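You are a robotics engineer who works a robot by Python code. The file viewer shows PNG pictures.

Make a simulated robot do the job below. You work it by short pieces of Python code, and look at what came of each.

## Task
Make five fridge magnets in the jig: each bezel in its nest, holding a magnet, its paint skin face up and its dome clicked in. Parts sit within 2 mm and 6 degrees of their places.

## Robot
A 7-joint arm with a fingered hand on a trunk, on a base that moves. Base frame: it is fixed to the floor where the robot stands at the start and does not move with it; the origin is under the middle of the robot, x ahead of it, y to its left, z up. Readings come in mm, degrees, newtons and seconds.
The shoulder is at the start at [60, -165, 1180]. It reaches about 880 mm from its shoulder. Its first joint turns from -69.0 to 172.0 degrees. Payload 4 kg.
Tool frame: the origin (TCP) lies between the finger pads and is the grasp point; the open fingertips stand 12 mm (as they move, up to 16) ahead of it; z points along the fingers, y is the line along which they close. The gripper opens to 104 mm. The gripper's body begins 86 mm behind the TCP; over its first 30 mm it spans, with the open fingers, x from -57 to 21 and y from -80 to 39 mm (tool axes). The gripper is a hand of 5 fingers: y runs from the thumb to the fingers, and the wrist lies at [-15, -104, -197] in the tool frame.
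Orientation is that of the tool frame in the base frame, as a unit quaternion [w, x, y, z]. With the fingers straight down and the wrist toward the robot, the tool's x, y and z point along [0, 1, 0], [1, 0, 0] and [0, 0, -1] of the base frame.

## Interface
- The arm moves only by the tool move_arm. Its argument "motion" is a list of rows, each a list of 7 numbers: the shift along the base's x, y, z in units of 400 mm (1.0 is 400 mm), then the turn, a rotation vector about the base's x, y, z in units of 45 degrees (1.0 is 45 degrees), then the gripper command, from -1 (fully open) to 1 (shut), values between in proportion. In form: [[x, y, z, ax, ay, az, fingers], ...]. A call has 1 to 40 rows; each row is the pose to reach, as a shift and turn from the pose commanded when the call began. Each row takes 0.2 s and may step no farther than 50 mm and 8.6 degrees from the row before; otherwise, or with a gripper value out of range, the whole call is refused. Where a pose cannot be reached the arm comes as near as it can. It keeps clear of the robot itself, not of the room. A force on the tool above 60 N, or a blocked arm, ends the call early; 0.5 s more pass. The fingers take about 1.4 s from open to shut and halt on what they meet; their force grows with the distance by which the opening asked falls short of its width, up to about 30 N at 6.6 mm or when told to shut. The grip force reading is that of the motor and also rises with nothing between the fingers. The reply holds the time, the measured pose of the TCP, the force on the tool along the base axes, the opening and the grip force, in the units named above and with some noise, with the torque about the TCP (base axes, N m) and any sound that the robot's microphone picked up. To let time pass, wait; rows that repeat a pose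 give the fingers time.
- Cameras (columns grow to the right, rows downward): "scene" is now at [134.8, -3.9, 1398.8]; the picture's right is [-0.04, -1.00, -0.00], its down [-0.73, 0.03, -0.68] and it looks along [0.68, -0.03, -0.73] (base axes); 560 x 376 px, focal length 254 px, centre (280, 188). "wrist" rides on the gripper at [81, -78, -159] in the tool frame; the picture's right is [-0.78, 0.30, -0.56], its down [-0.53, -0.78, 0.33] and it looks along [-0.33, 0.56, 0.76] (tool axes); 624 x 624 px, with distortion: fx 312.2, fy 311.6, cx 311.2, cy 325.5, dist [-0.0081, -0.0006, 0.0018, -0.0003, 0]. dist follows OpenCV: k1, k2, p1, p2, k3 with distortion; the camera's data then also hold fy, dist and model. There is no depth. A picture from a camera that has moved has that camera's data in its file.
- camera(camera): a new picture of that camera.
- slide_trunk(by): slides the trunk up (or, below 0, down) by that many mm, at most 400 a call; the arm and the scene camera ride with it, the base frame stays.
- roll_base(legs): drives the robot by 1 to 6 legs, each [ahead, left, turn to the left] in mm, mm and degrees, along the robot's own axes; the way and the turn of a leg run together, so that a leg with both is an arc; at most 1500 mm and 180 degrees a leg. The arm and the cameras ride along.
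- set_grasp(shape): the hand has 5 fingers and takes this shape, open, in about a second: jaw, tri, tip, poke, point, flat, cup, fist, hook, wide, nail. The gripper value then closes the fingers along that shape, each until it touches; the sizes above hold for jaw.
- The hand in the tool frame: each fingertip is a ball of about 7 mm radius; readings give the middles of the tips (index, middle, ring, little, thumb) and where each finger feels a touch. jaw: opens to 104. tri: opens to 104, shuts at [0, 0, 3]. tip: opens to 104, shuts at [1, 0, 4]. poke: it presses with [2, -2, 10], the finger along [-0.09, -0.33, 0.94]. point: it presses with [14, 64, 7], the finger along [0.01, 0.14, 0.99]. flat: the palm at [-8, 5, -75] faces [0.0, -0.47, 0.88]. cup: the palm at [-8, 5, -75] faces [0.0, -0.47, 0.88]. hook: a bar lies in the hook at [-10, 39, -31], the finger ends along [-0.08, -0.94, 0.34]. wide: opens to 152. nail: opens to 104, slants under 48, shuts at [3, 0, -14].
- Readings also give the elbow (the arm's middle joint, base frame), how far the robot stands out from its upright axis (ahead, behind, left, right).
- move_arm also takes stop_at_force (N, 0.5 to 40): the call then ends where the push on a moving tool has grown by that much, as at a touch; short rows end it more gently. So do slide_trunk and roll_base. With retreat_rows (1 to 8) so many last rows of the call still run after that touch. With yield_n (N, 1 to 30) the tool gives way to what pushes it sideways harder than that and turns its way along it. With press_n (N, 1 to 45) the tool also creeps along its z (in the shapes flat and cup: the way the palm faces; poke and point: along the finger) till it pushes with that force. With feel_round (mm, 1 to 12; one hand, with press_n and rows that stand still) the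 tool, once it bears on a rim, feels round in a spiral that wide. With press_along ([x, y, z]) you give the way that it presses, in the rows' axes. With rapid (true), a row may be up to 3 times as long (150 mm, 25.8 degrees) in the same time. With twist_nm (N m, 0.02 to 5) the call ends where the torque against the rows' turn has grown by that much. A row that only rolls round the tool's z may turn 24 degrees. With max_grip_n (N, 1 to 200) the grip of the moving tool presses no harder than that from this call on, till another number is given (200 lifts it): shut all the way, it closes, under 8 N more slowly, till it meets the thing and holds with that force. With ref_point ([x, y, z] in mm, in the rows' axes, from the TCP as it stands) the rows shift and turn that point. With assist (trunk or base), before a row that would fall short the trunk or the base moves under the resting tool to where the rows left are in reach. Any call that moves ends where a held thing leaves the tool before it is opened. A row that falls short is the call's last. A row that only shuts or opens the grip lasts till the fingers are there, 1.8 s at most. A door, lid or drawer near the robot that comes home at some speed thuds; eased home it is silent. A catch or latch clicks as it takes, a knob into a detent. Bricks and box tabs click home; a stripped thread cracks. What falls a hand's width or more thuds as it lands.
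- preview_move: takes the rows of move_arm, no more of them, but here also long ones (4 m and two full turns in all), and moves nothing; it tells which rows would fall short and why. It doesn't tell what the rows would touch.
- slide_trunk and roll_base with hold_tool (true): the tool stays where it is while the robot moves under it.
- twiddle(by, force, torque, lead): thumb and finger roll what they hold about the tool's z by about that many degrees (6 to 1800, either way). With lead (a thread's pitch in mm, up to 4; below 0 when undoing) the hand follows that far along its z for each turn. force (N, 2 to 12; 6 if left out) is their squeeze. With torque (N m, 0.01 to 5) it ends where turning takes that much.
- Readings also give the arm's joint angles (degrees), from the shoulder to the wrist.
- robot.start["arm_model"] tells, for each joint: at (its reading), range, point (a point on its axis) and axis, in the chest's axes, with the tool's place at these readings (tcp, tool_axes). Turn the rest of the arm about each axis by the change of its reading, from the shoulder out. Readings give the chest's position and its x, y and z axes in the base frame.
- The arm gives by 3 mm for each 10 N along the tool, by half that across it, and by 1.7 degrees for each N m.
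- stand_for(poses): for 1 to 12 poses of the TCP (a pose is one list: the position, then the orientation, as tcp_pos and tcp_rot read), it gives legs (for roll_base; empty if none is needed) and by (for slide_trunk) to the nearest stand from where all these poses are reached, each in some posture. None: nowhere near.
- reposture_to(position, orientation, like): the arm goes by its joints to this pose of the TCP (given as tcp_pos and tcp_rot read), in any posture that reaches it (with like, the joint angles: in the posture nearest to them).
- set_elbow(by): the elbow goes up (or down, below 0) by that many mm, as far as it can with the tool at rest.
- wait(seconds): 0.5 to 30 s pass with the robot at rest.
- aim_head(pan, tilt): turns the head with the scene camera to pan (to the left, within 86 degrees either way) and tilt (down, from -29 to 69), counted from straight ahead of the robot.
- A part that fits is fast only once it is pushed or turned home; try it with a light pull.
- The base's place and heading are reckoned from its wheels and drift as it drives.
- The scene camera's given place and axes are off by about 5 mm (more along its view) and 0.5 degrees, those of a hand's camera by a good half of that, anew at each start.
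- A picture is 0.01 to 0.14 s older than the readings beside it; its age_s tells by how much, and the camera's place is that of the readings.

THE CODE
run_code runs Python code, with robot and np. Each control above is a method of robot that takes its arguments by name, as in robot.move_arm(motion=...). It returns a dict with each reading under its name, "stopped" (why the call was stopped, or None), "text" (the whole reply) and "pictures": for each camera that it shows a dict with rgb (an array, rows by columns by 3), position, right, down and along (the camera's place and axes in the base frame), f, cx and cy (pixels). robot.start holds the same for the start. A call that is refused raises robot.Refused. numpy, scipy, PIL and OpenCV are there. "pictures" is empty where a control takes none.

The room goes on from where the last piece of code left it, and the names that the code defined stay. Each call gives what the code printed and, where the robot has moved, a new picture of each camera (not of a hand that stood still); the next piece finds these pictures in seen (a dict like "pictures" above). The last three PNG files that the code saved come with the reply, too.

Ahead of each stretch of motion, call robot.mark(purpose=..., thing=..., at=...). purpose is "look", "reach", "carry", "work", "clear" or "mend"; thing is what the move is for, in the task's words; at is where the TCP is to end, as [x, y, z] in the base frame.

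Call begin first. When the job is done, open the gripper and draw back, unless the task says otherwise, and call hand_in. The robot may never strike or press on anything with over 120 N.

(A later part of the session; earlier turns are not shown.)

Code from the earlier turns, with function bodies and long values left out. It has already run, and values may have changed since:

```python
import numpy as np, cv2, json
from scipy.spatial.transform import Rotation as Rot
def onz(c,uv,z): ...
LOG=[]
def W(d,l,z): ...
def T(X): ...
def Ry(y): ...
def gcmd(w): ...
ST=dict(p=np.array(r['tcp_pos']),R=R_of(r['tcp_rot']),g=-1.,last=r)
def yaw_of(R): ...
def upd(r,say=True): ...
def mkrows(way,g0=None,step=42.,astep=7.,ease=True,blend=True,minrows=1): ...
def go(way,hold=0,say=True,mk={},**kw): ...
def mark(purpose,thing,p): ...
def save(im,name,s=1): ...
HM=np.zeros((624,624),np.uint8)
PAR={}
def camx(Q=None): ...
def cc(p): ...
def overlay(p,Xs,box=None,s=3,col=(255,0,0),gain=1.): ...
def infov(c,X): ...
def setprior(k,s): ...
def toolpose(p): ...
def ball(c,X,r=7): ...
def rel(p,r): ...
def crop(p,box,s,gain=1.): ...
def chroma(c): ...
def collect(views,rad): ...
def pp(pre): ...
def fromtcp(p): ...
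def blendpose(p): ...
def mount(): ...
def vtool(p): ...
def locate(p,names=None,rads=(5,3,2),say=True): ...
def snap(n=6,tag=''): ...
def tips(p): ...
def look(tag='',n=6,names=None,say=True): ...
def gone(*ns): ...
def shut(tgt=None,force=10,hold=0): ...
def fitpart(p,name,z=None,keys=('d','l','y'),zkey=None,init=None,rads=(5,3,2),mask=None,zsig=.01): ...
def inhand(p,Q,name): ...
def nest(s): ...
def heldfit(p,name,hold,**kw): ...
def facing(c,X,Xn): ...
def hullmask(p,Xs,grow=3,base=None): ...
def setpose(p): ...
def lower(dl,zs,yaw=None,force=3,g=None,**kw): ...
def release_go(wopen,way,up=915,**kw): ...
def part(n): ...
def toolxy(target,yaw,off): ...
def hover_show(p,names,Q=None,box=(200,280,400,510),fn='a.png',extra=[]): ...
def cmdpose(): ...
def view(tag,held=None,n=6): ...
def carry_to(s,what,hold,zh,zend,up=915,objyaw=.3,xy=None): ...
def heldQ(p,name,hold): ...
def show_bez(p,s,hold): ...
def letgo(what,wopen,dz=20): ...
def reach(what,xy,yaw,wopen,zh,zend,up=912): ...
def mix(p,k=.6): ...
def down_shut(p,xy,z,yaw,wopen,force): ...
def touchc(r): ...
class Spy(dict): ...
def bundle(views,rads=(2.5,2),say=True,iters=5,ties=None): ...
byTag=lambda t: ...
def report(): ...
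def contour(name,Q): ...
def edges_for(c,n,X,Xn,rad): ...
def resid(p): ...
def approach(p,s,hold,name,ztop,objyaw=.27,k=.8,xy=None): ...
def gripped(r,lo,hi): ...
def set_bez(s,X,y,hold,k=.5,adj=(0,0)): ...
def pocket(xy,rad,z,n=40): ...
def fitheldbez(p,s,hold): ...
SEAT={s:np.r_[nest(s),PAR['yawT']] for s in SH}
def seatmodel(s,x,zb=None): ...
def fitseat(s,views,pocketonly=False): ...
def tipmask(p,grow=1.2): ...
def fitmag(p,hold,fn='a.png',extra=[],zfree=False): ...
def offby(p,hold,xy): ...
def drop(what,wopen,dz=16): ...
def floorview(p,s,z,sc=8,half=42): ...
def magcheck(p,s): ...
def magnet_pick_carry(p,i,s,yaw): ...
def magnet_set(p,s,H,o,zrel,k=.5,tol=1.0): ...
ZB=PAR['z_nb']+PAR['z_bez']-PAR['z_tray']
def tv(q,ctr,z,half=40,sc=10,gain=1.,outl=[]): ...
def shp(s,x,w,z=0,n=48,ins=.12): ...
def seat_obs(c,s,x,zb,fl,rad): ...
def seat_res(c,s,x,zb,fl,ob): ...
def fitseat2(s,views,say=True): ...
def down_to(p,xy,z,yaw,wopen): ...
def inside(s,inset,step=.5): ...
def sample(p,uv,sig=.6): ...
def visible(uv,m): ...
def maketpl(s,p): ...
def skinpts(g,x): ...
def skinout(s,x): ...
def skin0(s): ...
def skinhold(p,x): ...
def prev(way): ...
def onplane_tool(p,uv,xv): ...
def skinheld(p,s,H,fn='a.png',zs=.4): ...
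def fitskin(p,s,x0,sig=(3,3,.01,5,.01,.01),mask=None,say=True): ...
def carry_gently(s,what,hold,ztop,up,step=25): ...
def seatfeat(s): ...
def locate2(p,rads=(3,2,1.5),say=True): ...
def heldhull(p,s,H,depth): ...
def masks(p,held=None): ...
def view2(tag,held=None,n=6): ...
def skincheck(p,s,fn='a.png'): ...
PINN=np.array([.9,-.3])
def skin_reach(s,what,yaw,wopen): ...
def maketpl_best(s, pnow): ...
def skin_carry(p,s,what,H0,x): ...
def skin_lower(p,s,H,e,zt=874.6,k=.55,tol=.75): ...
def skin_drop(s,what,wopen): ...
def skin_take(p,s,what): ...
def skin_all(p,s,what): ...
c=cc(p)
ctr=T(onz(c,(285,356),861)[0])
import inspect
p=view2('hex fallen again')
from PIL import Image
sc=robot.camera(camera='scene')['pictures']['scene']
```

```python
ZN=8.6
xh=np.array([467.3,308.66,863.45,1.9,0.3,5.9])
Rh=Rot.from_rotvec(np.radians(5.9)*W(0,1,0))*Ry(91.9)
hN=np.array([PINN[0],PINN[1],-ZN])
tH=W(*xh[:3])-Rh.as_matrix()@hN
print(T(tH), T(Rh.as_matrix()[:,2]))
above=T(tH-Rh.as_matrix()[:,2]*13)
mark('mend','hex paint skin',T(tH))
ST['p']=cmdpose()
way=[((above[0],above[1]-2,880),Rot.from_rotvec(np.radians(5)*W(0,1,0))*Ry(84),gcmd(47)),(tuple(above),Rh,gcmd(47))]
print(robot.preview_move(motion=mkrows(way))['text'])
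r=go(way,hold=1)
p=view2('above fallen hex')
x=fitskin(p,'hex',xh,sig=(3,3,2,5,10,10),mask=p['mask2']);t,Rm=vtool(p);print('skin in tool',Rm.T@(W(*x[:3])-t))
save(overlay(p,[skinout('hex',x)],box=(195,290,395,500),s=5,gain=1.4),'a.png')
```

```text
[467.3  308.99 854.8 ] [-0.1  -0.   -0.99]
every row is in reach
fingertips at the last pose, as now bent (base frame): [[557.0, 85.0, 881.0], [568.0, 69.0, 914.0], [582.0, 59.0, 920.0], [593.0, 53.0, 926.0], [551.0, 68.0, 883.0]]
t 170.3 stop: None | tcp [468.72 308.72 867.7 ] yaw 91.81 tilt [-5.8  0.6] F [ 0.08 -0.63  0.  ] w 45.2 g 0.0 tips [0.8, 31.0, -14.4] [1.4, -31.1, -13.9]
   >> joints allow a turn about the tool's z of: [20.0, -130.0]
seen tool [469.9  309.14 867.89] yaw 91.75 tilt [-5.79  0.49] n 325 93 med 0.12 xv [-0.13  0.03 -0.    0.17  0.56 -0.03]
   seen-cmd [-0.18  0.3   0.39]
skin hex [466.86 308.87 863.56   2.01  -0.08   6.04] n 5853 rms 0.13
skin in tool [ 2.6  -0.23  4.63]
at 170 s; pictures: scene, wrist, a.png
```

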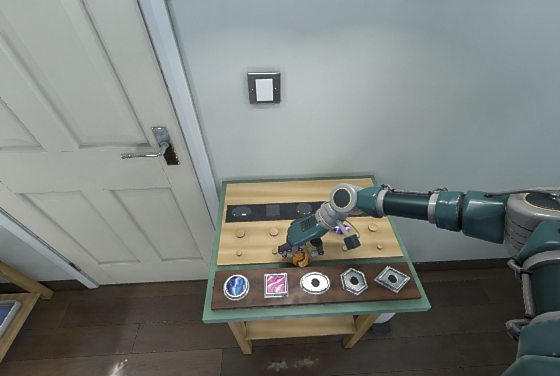

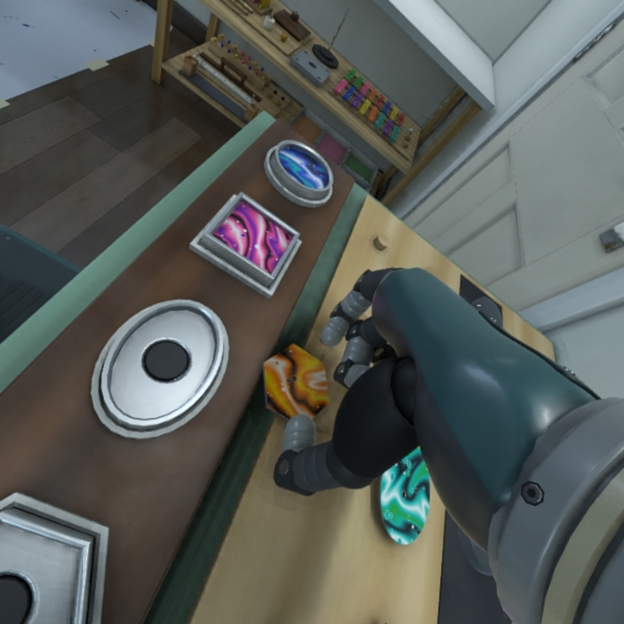

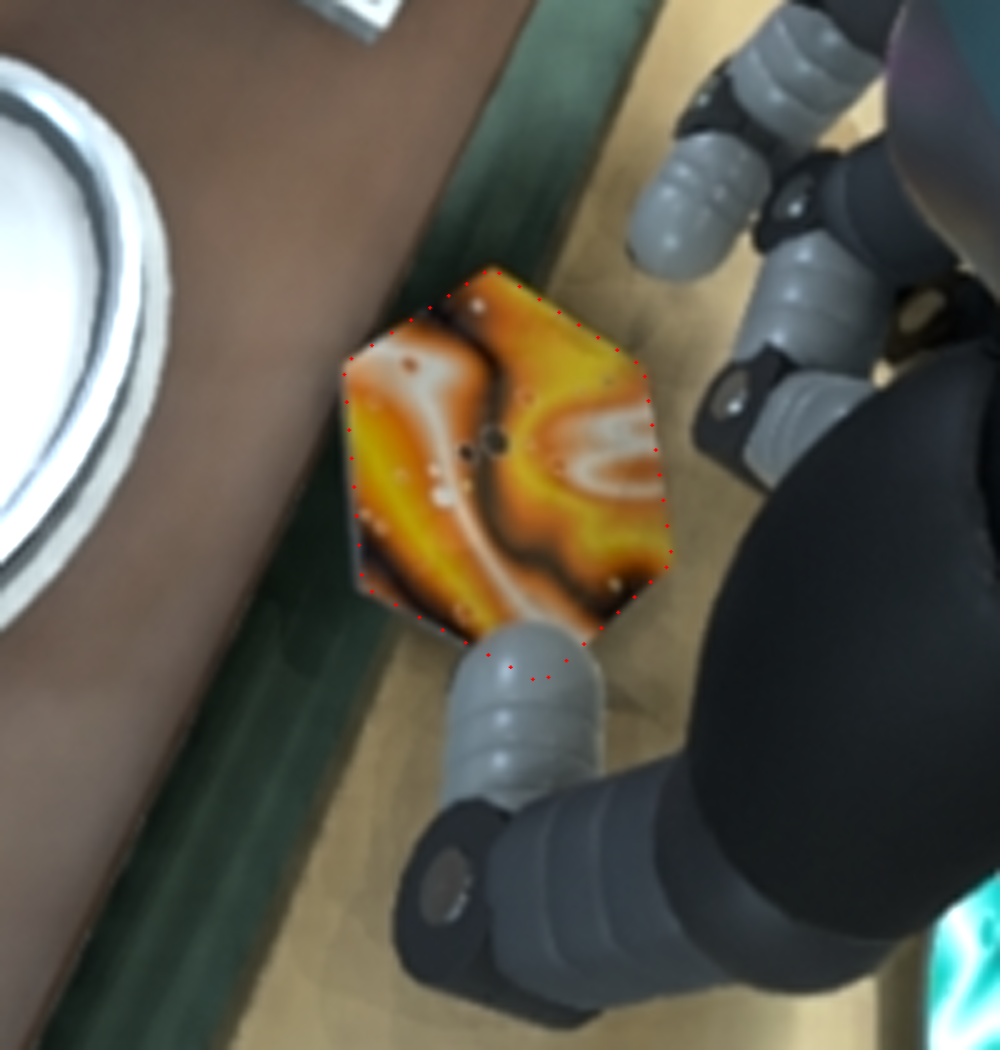

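```python
xh=x.copy();hN=np.array([.6,-.2,-ZN])
tH=W(*xh[:3])-Rh.as_matrix()@hN;print(T(tH))
mix(p)
r=go([(tuple(T(tH)),Rh,gcmd(47))],mk=dict(minrows=3),hold=1,stop_at_force=3)
p=view2('at fallen hex')
x=fitskin(p,'hex',xh,sig=(3,3,.3,5,3,3),mask=p['mask2']);t,Rm=vtool(p);print('skin in tool',Rm.T@(W(*x[:3])-t), r.get('touch'))
save(overlay(p,[skinout('hex',x)],box=(195,290,395,500),s=5,gain=1.4),'a.png')
```

```text
[466.56 309.09 854.94]
t 171.6 stop: None | tcp [467.42 308.44 854.3 ] yaw 91.83 tilt [-5.91  0.1 ] F [-0.45 -0.21 -0.5 ] w 45.2 g 0.0 tips [0.8, 31.0, -14.4] [1.4, -31.1, -13.9]
   >> joints allow a turn about the tool's z of: [20.0, -130.0]
seen tool [466.4  309.13 855.  ] yaw 91.76 tilt [-6.01  0.06] n 311 92 med 0.15 xv [ 0.02  0.01  0.04  0.01 -0.83 -0.56]
   seen-cmd [-0.19  0.35  0.17]
skin hex [466.79 308.91 863.54   2.02  -0.09   6.18] n 4287 rms 0.13
skin in tool [ 0.51 -0.19 -8.55] None
at 172 s; pictures: scene, wrist, a.png
```

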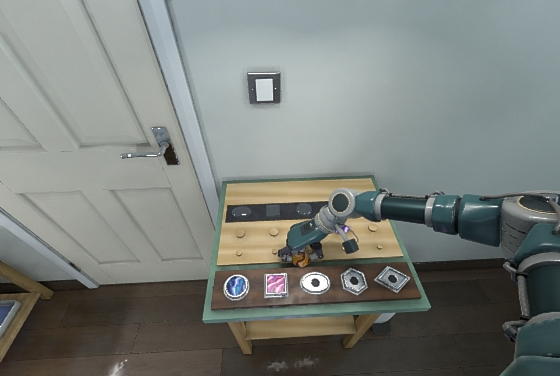

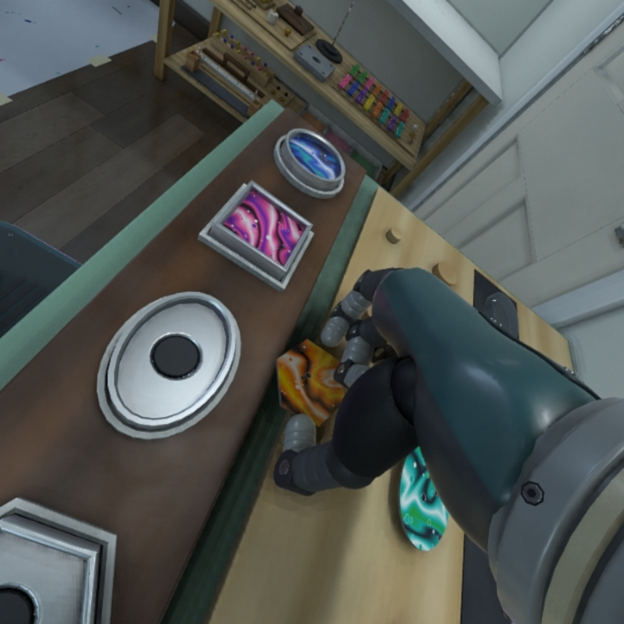

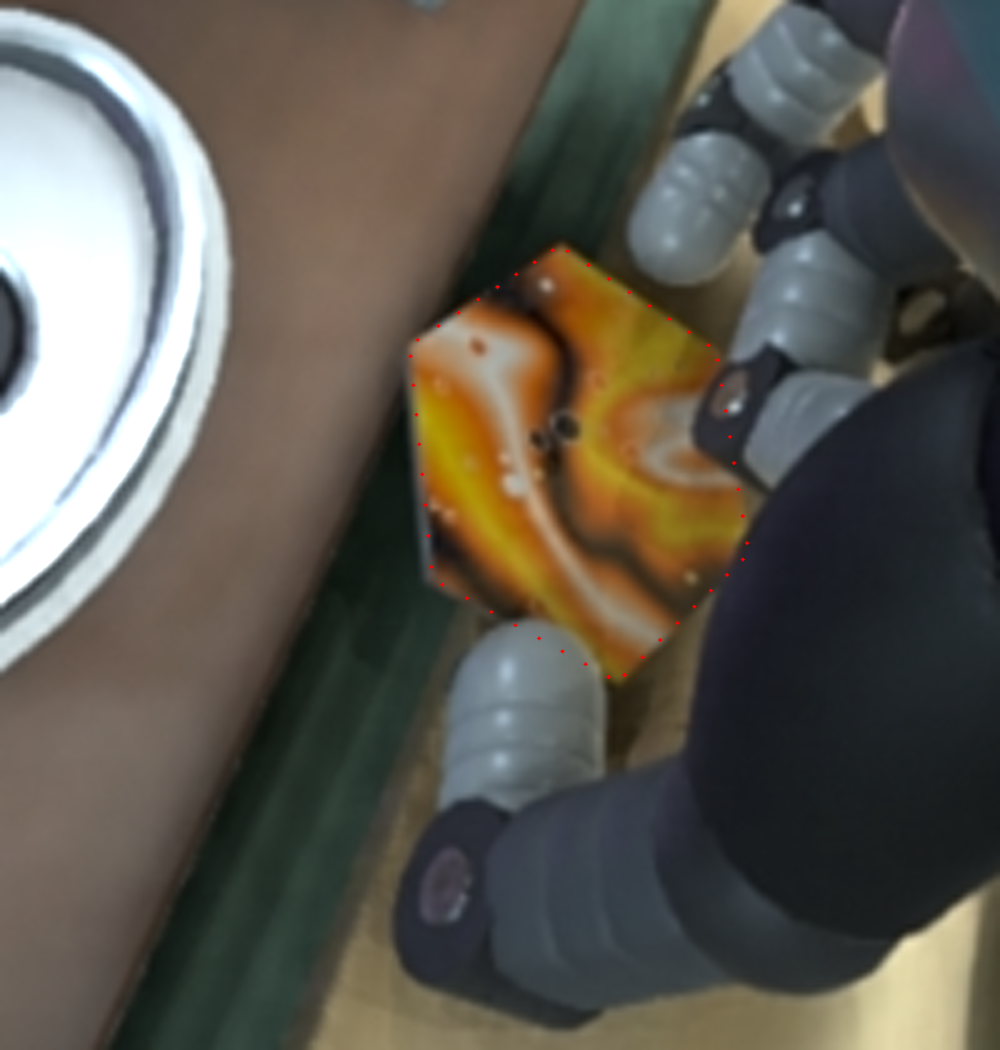

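```python
xh=x.copy();s='hex';what='hex paint skin'
r=shut(None,6)
H=(np.array([.5,-.3,-ZN]),xh[3]-yaw_of(ST['R']))
pg=view2('gripped fallen hex',(s,H,(0,-2)))
x=fitskin(pg,s,xh,sig=(3,3,.4,5,4,4),mask=HM|tipmask(pg,1.5));H0=skinhold(pg,x);print('hold',H0,r.get('touch'))
if -9.8<H0[0][2]<-7.8 and gripped(r,40,50):
    n=toolxy(SEAT[s][:2],SEAT[s][2]-H0[1],H0[0]);mark('mend',what,(n[0],n[1],874.5))
    setpose(pg);ST['p']=cmdpose()
    rv=np.degrees((Ry(91.9)*ST['R'].inv()).as_rotvec())/45
    r=upd(robot.move_arm(motion=[[0.,0,z/400,*map(float,rv*f),1.] for z,f in((3,0),(10,.1),(18,.5),(26,.9),(30,1))]))
    p=view2('hex lifted again',(s,H0,(0,-2)));x,e=skinheld(p,s,H0,fn='b.png',zs=.6);H=skinhold(p,x);print(H,r.get('touch'))
```

```text
t 172.7 stop: None | tcp [467.51 308.48 854.4 ] yaw 91.83 tilt [-5.91  0.1 ] F [ 0.24  0.67 -0.1 ] w 40.6 g 5.8 tips [0.8, 27.2, -13.8] [1.3, -27.8, -15.2]
   >> mean force: [-0.16, -0.09, 0.09]
   >> touch: [[-2.9, 23.3, -8.6], -, -, -, [-2.7, -23.4, -6.1]]
   >> joints allow a turn about the tool's z of: [20.0, -130.0]
seen tool [466.54 309.24 855.05] yaw 91.78 tilt [-5.99  0.04] n 312 93 med 0.15 xv [ 0.    0.    0.02  0.08 -0.86 -0.43]
   seen-cmd [-0.03  0.61  0.06]
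skin hex [466.83 309.25 863.56   3.28   0.86   5.96] n 3991 rms 0.12
hold (array([ 0.61,  0.05, -8.52]), np.float64(-88.49795163056766)) [[-2.9, 23.3, -8.6], None, None, None, [-2.7, -23.4, -6.1]]
t 174.2 stop: None | tcp [467.47 308.57 885.8 ] yaw 92.12 tilt [-0.08 -0.14] F [-0.34  0.95  0.3 ] w 40.2 g 5.6 tips [2.3, 26.4, -13.8] [1.3, -27.8, -15.2]
   >> touch: [[-3.0, 23.2, -7.7], -, -, -, [-2.0, -22.7, -7.5]]
   >> joints allow a turn about the tool's z of: [20.0, -150.0]
seen tool [467.41 309.28 885.57] yaw 92.20 tilt [-0.07 -0.16] n 230 92 med 0.15 xv [-0.02 -0.    0.    0.04 -0.01  0.42]
   seen-cmd [0.58 0.34 0.67]
skin hex [466.64 309.27 894.03   4.34   0.43  -0.8 ] n 4041 rms 0.10
   moved in hand [-0.19 -0.07 -0.05  0.63  0.43 -0.8 ] | off [ 70.47 129.12   3.36]
(array([ 0.8 , -0.01, -8.47]), np.float64(-87.87068792611495)) [[-3.0, 23.2, -7.7], None, None, None, [-2.0, -22.7, -7.5]]
at 174 s; pictures: scene, wrist, b.png
```

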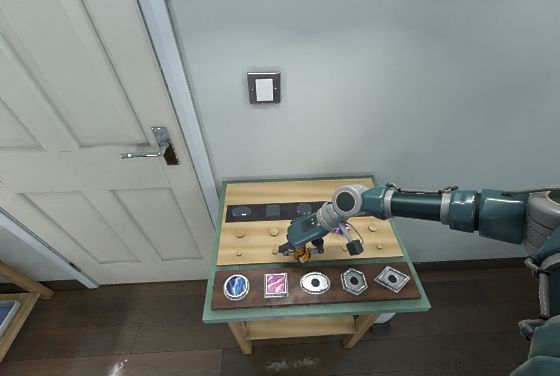

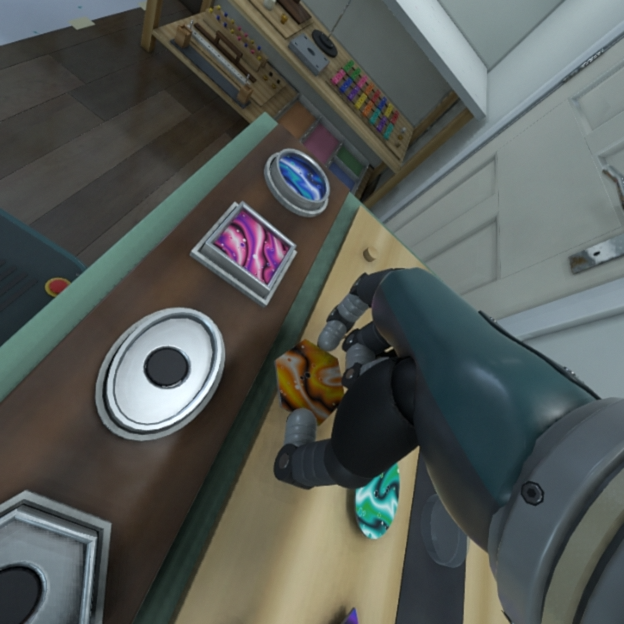

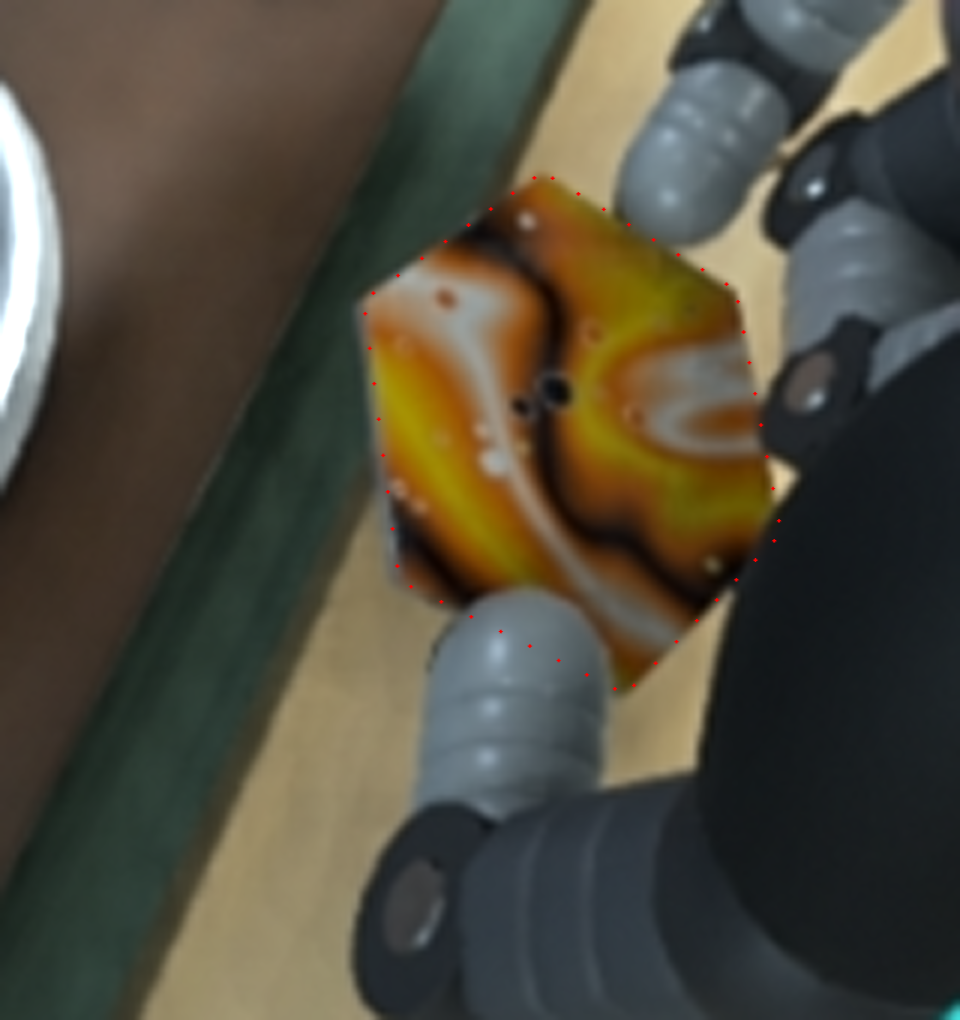

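```python
def skin_carry(p,s,what,H0,x):
    H=skinhold(p,x)
    r=carry_gently(s,what,H,886,892,step=24)
    if r['stopped']: return None,None,None
    p=view2('%s skin over bezel'%s,(s,H,(0,-2)));x,e=skinheld(p,s,H,zs=.3);return p,skinhold(p,x),e
p,H,e=skin_carry(p,s,what,H0,x);print(H,e)
if p is not None and np.linalg.norm(e[:2])<4:
    p,e=skin_lower(p,s,H,e);print(e)
```

```text
t 176.1 stop: None | tcp [396.44 179.21 875.9 ] yaw 89.06 tilt [0.09 0.14] F [-0.35  0.5  -0.1 ] w 40.1 g 5.9 tips [2.3, 26.4, -13.8] [1.3, -27.8, -15.2]
   >> touch: [[-3.3, 23.3, -8.0], -, -, -, [-2.1, -23.4, -6.8]]
   >> joints allow a turn about the tool's z of: [20.0, -160.0]
seen tool [397.01 179.88 876.77] yaw 88.84 tilt [0.02 0.04] n 277 129 med 0.18 xv [-0.06  0.    0.07  0.82 -0.22  0.03]
   seen-cmd [-0.05 -0.3  -0.73]
skin hex [396.2  179.82 885.18   0.98   0.23  -0.51] n 4050 rms 0.19
   moved in hand [ 0.04 -0.06 -0.07  0.    0.23 -0.51] | off [ 0.03 -0.32  0.  ]
(array([ 0.76, -0.07, -8.41]), np.float64(-87.86843704319726)) [ 0.03 -0.32  0.  ]
t 176.9 stop: None | tcp [397.7  179.59 874.2 ] yaw 89.06 tilt [0.11 0.02] F [0.99 0.25 0.3 ] w 40.1 g 6.4 tips [2.3, 26.4, -13.8] [1.3, -27.8, -15.2]
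   >> touch: [[-2.8, 22.5, -7.7], -, -, -, [-2.8, -23.3, -6.9]]
   >> joints allow a turn about the tool's z of: [20.0, -160.0]
seen tool [396.77 179.8  874.42] yaw 88.88 tilt [ 0.01 -0.02] n 229 123 med 0.15 xv [-0.07 -0.07  0.06 -0.52 -0.55 -0.12]
   seen-cmd [-0.24 -0.64 -0.87]
skin hex [396.01 179.75 882.78   1.11   0.37  -0.25] n 4064 rms 0.21
   moved in hand [-0.    0.04 -0.06  0.09  0.37 -0.25] | off [-0.16 -0.4   0.13]
[-0.16 -0.4   0.13]
at 177 s; pictures: scene, wrist, a.png
```

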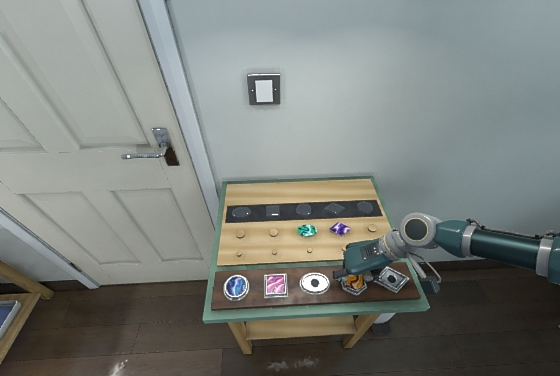

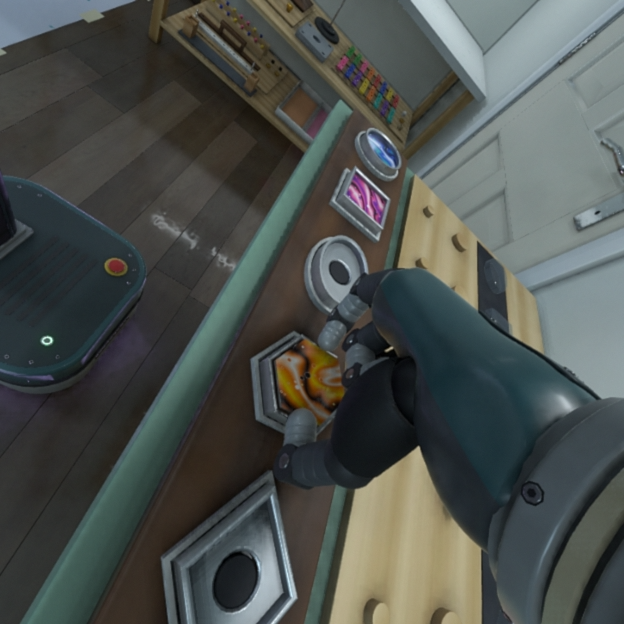

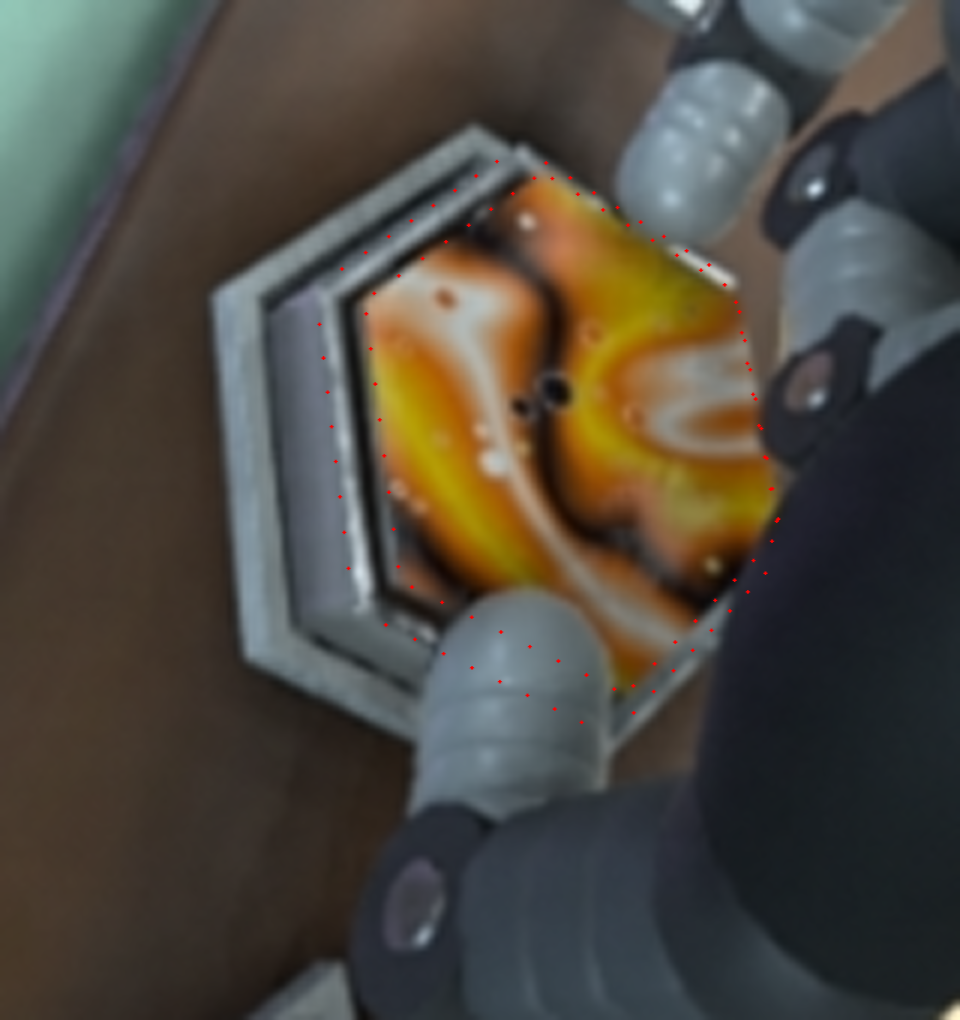

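```python
save(overlay(p,[shp(s,SEAT[s],3.5,ZB-.8)[0],shp(s,SEAT[s],1.6,ZB)[0],shp(s,SEAT[s],3.5,869.3)[0]],box=(235,320,355,450),s=8,gain=1.4),'a.png')
```

```text
at 177 s; pictures: a.png
```

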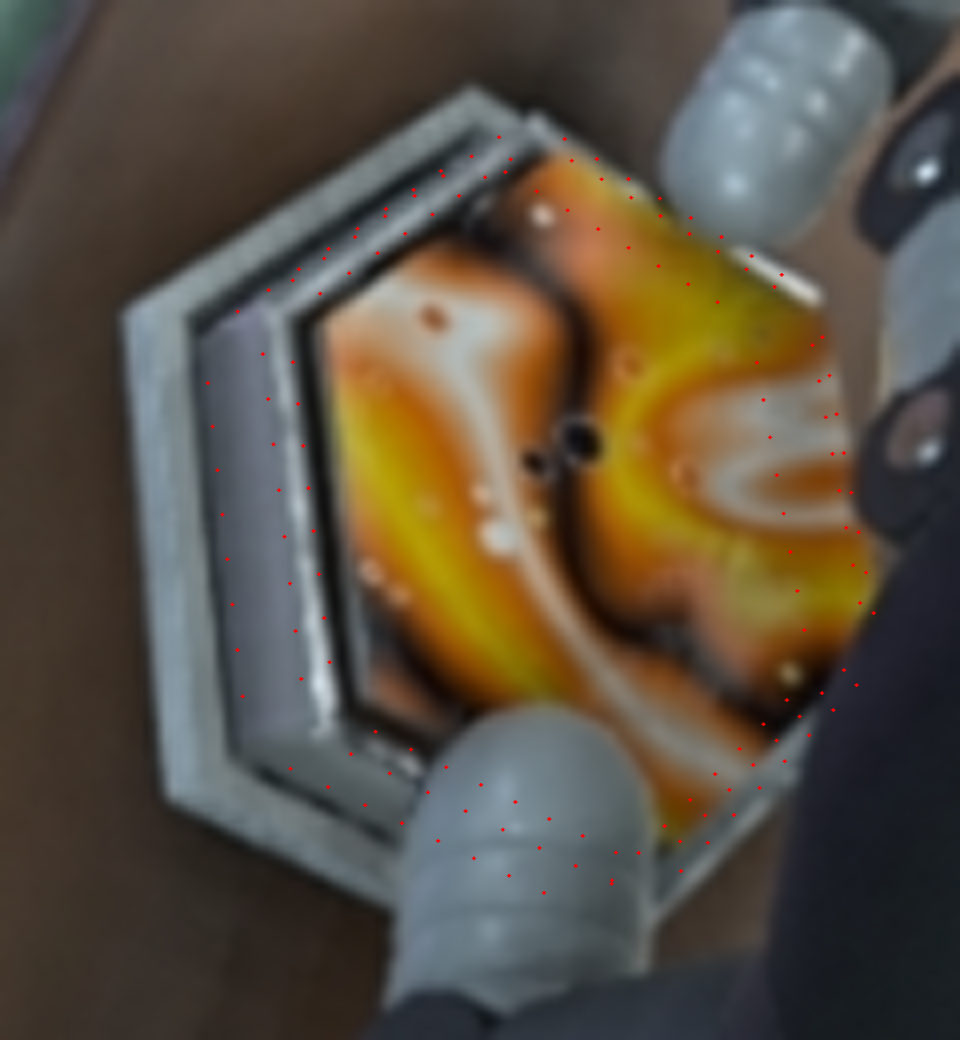

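```python
p,x=skin_drop('hex','hex paint skin',47)
```

```text
t 178.6 stop: None | tcp [396.15 180.51 895.5 ] yaw 89.06 tilt [0.11 0.02] F [-0.67  0.01  0.4 ] w 46.5 g 0.0 tips [1.3, 31.2, -13.8] [1.5, -31.6, -14.3]
   >> joints allow a turn about the tool's z of: [30.0, -160.0]
seen tool [397.36 179.74 894.3 ] yaw 88.89 tilt [ 0.04 -0.04] n 279 144 med 0.18 xv [-0.03 -0.02  0.08  0.56  0.87  0.3 ]
   seen-cmd [ 0.2  -0.51 -0.95]
skin hex [396.24 180.01 875.26   0.68  -0.21   1.89] n 5848 rms 0.25
   in bezel: off [ 0.07 -0.13] below rim 3.93 yaw -0.30 tilt [-0.21  1.89]
at 179 s; pictures: scene, wrist, c.png
```

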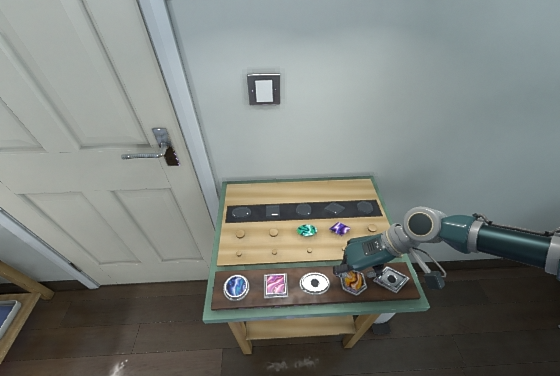

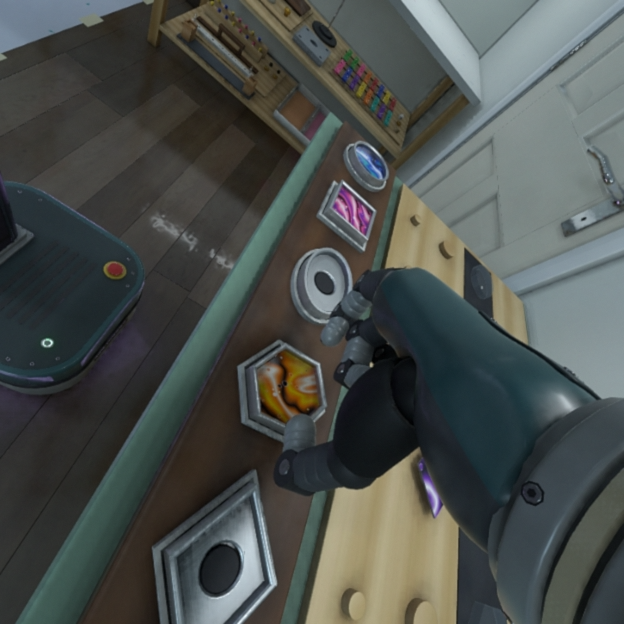

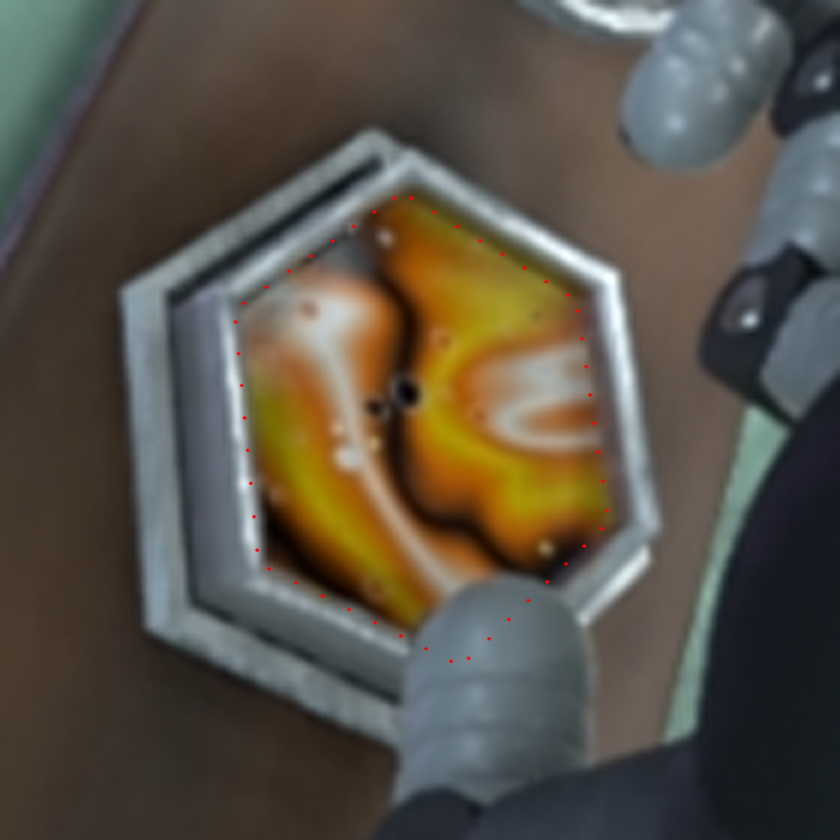

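```python
p=skin_reach('dia','diamond paint skin',36.7,44)
```

```text
t 181.4 stop: None | tcp [560.51 181.   874.7 ] yaw 36.58 tilt [0.03 0.11] F [-0.65 -0.97  0.1 ] w 43.5 g 0.2 tips [1.3, 29.3, -14.3] [1.5, -30.8, -13.1]
   >> joints allow a turn about the tool's z of: [0.0, 0.0]
seen tool [560.42 180.55 873.81] yaw 36.50 tilt [-0.02  0.07] n 403 1 med 0.11 xv [ 0.02 -0.05  0.03 -0.2   0.16  0.59]
   seen-cmd [ 0.94  0.15 -0.49]
template from above square skin 1.6423007802454495
template dia 5951 of 5951
skin dia [558.76 181.13 869.07   0.26  -0.     0.  ] n 5148 rms 0.14
[559.41 180.68] [558.63 181.22 869.07   0.28   0.     0.  ]
t 182.3 stop: None | tcp [559.04 181.3  859.5 ] yaw 36.58 tilt [-0.11  0.03] F [-0.22  0.23  0.6 ] w 43.5 g 0.1 tips [1.3, 29.3, -14.3] [1.5, -30.8, -13.1]
   >> joints allow a turn about the tool's z of: [0.0, 0.0]
seen tool [558.82 181.43 860.23] yaw 36.48 tilt [-0.08  0.04] n 323 1 med 0.11 xv [-0.    0.08  0.05  0.04  0.19 -0.44]
   seen-cmd [ 0.06  0.94 -0.56]
skin dia [558.75 181.2  869.07   0.21  -0.     0.  ] n 4022 rms 0.12
skin in tool [-0.13 -0.2  -8.84]
at 182 s; pictures: scene, wrist, a.png
```

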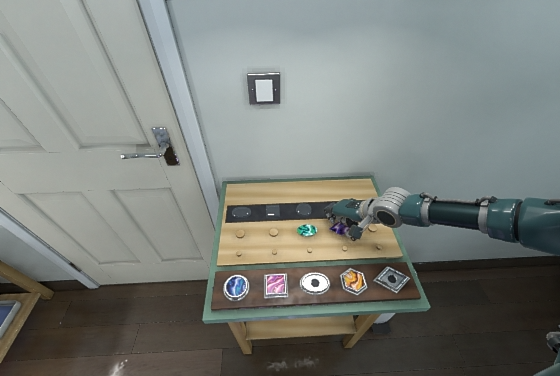

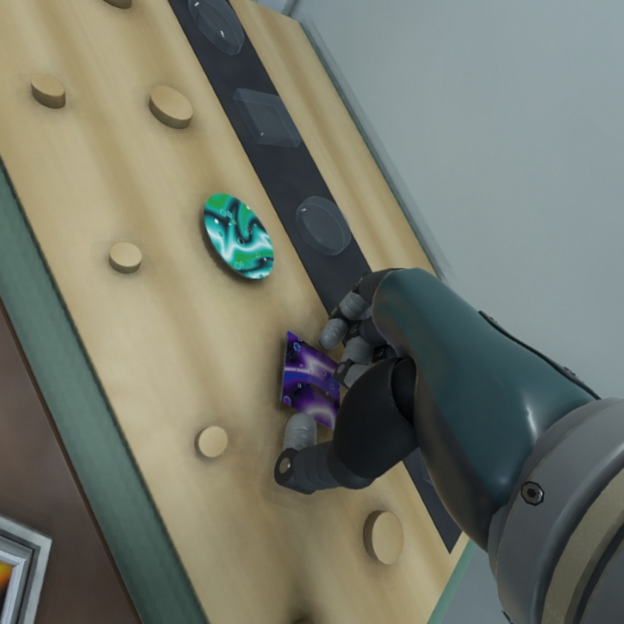

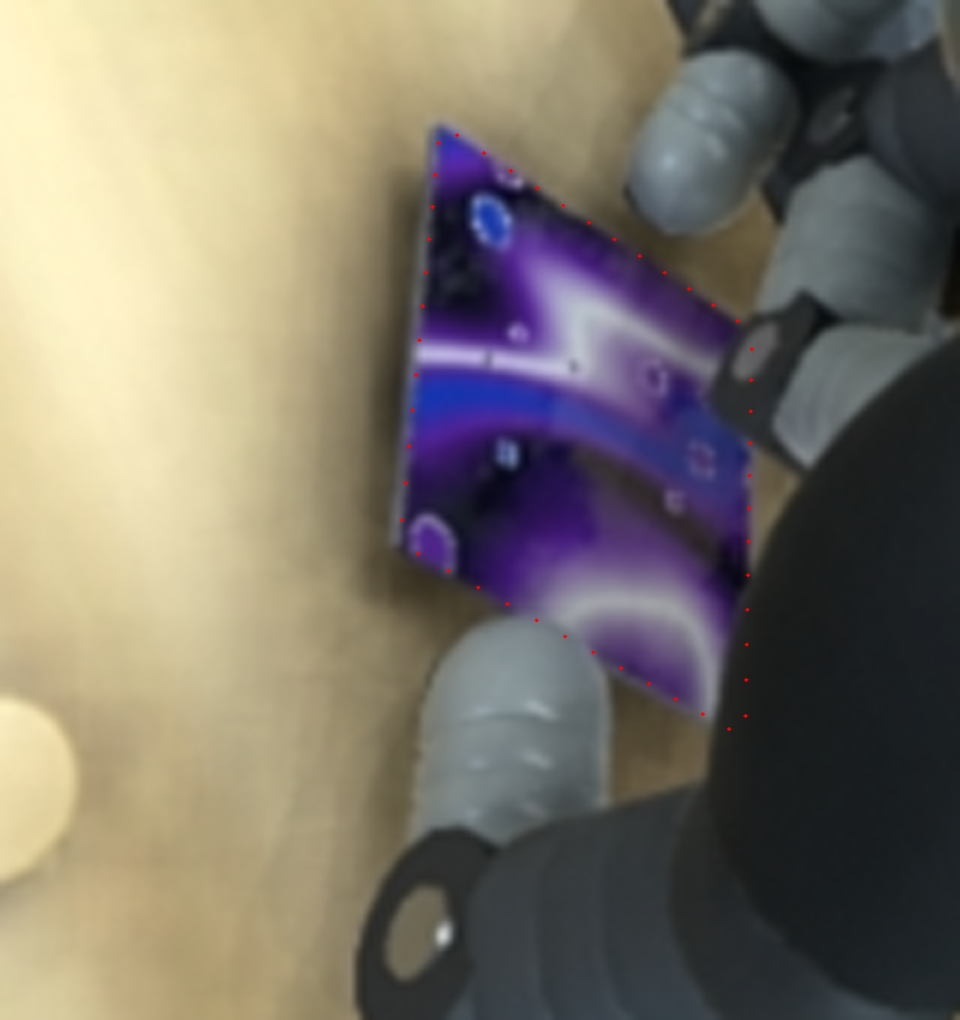

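```python
print(ST['last']['joint angles'], ST['last']['elbow'])
print([ (j['range']) for j in robot.start['arm_model']['joints']] if isinstance(robot.start['arm_model'],dict) and 'joints' in robot.start['arm_model'] else robot.start['arm_model'])
ST['p']=cmdpose()
print(robot.preview_move(motion=mkrows([((559,181,884),36.6,None),((400,85,884),36.6,None),((396.5,80.6,874),36.6,None)]))['text'])
for r_ in LOG[-8:]: print(r_['joint angles'],r_['elbow'])
setpose(p)
```

```text
[82.4, 53.7, -119.2, 91.6, 74.8, -18.2, 11.4] [228.1, -157.5, 1243.6]
{'at': [125.64, 1.55, -75.84, 122.17, 96.43, -102.67, 121.18], 'range': [[-66.0, 170.0], [-23.0, 147.0], [-147.0, 147.0], [2.0, 144.0], [-164.0, 164.0], [-115.0, 115.0], [-172.0, 172.0]], 'point': [[57.8, -94.3, 0.1], [57.8, -164.3, 0.1], [140.6, -167.0, 59.7], [331.2, -153.9, 202.9], [288.9, -58.6, 201.7], [172.5, 123.1, 173.4], [205.7, 123.0, 129.5]], 'axis': [[0.0, -1.0, 0.0006], [0.5842, -0.0005, -0.8116], [0.8113, -0.0266, 0.584], [-0.5718, -0.2441, 0.7833], [-0.535, 0.8348, -0.1303], [0.6821, 0.5178, 0.5163], [0.6037, -0.0004, -0.7972]], 'slides': [False, False, False, False, False, False, False], 'tcp': [277.4, 138.0, -23.6], 'tool_axes': [[0.0001, 1.0, -0.0004], [1.0, -0.0001, 0.0024], [0.0024, -0.0004, -1.0]]}
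every row is in reach
fingertips at the last pose, as now bent (base frame): [[421.0, -90.0, 888.0], [391.0, -106.0, 921.0], [391.0, -122.0, 930.0], [392.0, -133.0, 936.0], [363.0, -101.0, 888.0]]
[74.9, 42.5, -108.5, 89.1, 120.0, -42.9, -65.7] [284.4, -131.1, 1207.0]
[74.9, 42.5, -108.5, 89.1, 119.9, -42.9, -65.7] [284.4, -131.1, 1207.0]
[79.1, 46.1, -109.4, 97.1, 113.4, -39.2, -60.6] [264.8, -141.1, 1229.9]
[75.4, 68.7, -110.1, 106.0, 116.1, -40.4, -75.1] [134.7, -162.7, 1242.3]
[75.1, 68.6, -110.1, 105.7, 116.1, -40.2, -75.3] [135.1, -163.4, 1242.8]
[77.0, 70.1, -109.2, 107.8, 115.2, -42.4, -72.9] [129.6, -164.2, 1248.1]
[84.3, 54.4, -119.5, 92.8, 76.5, -19.4, 10.3] [220.7, -159.9, 1251.1]
[82.4, 53.7, -119.2, 91.6, 74.8, -18.2, 11.4] [228.1, -157.5, 1243.6]
at 182 s; pictures: scene, wrist
```

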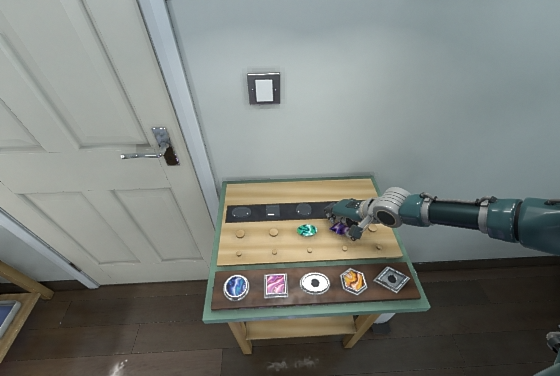

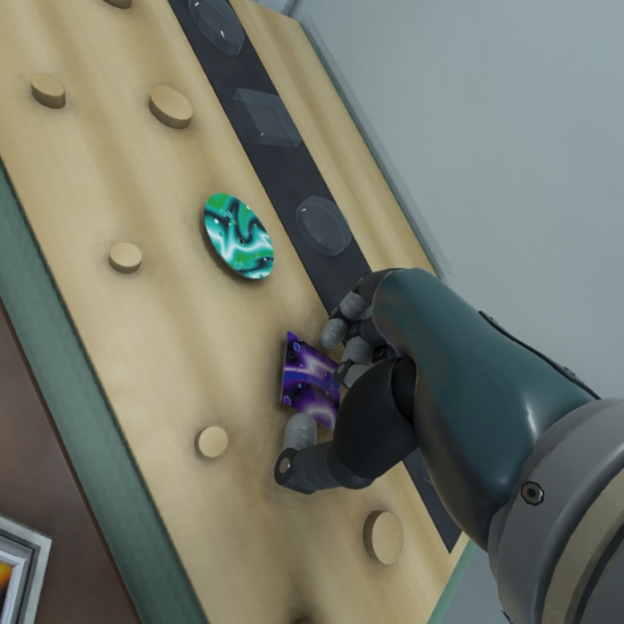

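```python
exec(inspect.getsource(skin_take).replace('shut(tgt,5)','shut(tgt,6)').replace('-9.6<H[0][2]<-7.2','-9.7<H[0][2]<-7.8'))
p,H,e=skin_all(p,'dia','diamond paint skin');print(H,e)
```

```text
t 183.4 stop: None | tcp [559.22 181.16 859.9 ] yaw 36.58 tilt [0. 0.] F [-0.48  0.55  0.  ] w 34.0 g 6.1 tips [1.8, 23.3, -13.1] [1.7, -26.0, -14.7]
   >> mean force: [0.09, -0.16, 0.03]
   >> touch: [[-2.1, 20.2, -8.0], -, -, -, [-1.5, -21.1, -6.8]]
   >> joints allow a turn about the tool's z of: [0.0, 0.0]
seen tool [558.97 181.32 860.57] yaw 36.49 tilt [-0.02  0.03] n 322 1 med 0.13 xv [-0.    0.05  0.06  0.08  0.2  -0.41]
   seen-cmd [ 0.4   0.29 -0.02]
skin dia [558.38 181.35 869.07   1.07   0.24   0.91] n 3742 rms 0.12
hold (array([ 0.38, -0.45, -8.49]), np.float64(-35.41581373455484))
t 184.6 stop: None | tcp [558.35 180.42 883.4 ] yaw 36.58 tilt [0. 0.] F [ 0.2   0.76 -0.1 ] w 34.0 g 6.3 tips [1.8, 23.3, -13.1] [1.6, -26.5, -14.1]
   >> touch: [[-1.4, 20.2, -7.3], -, -, -, [-1.2, -21.0, -7.5]]
   >> joints allow a turn about the tool's z of: [0.0, 0.0]
seen tool [558.08 180.46 883.63] yaw 36.51 tilt [0.04 0.06] n 442 3 med 0.11 xv [ 0.02  0.05  0.03  0.26 -0.3  -0.05]
   seen-cmd [-0.69 -0.76  0.23]
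skin dia [557.33 180.49 892.07   0.83  -1.29  -0.65] n 3792 rms 0.08
   moved in hand [-0.15 -0.   -0.06 -0.26 -1.29 -0.65] | off [160.78  99.82   0.6 ]
t 187.4 stop: None | tcp [396.5  78.7 877.4] yaw 36.17 tilt [-0.03 -0.11] F [ 0.26 -0.54 -0.1 ] w 34.0 g 6.5 tips [1.8, 23.3, -13.1] [1.6, -26.5, -14.1]
   >> touch: [[-2.6, 19.7, -7.1], -, -, -, [-1.9, -20.8, -7.2]]
   >> joints allow a turn about the tool's z of: [0.0, 0.0]
seen tool [396.2   78.45 877.72] yaw 36.16 tilt [-0.1  -0.18] n 382 113 med 0.21 xv [-0.1   0.   -0.01  0.46 -0.38 -0.63]
   seen-cmd [-1.03 -2.11  0.11]
skin dia [395.51  78.46 886.12   0.41  -1.83  -0.56] n 3768 rms 0.10
   moved in hand [ 0.05 -0.07 -0.03 -0.08 -1.83 -0.56] | off [-1.04 -2.2   0.17]
t 188.0 stop: None | tcp [397.38  80.11 874.1 ] yaw 36.17 tilt [-0.03 -0.11] F [ 0.17 -0.36 -0.2 ] w 34.0 g 6.1 tips [1.8, 23.3, -13.1] [1.6, -26.5, -14.1]
   >> touch: [[-2.8, 20.3, -8.0], -, -, -, [-1.6, -20.4, -6.8]]
   >> joints allow a turn about the tool's z of: [0.0, 0.0]
seen tool [396.8   80.08 874.4 ] yaw 36.17 tilt [-0.13 -0.18] n 377 112 med 0.21 xv [-0.06 -0.06  0.    0.31  0.24 -0.32]
   seen-cmd [-0.88 -1.81 -0.13]
skin dia [396.16  80.11 882.75   0.45  -1.82  -0.65] n 3774 rms 0.11
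   moved in hand [ 0.03  0.01 -0.03  0.04 -1.82 -0.65] | off [-0.39 -0.55  0.21]
(array([ 0.38, -0.57, -8.41]), np.float64(-35.75029213581509)) [-0.39 -0.55  0.21]
at 188 s; pictures: scene, wrist, b.png, a.png
```

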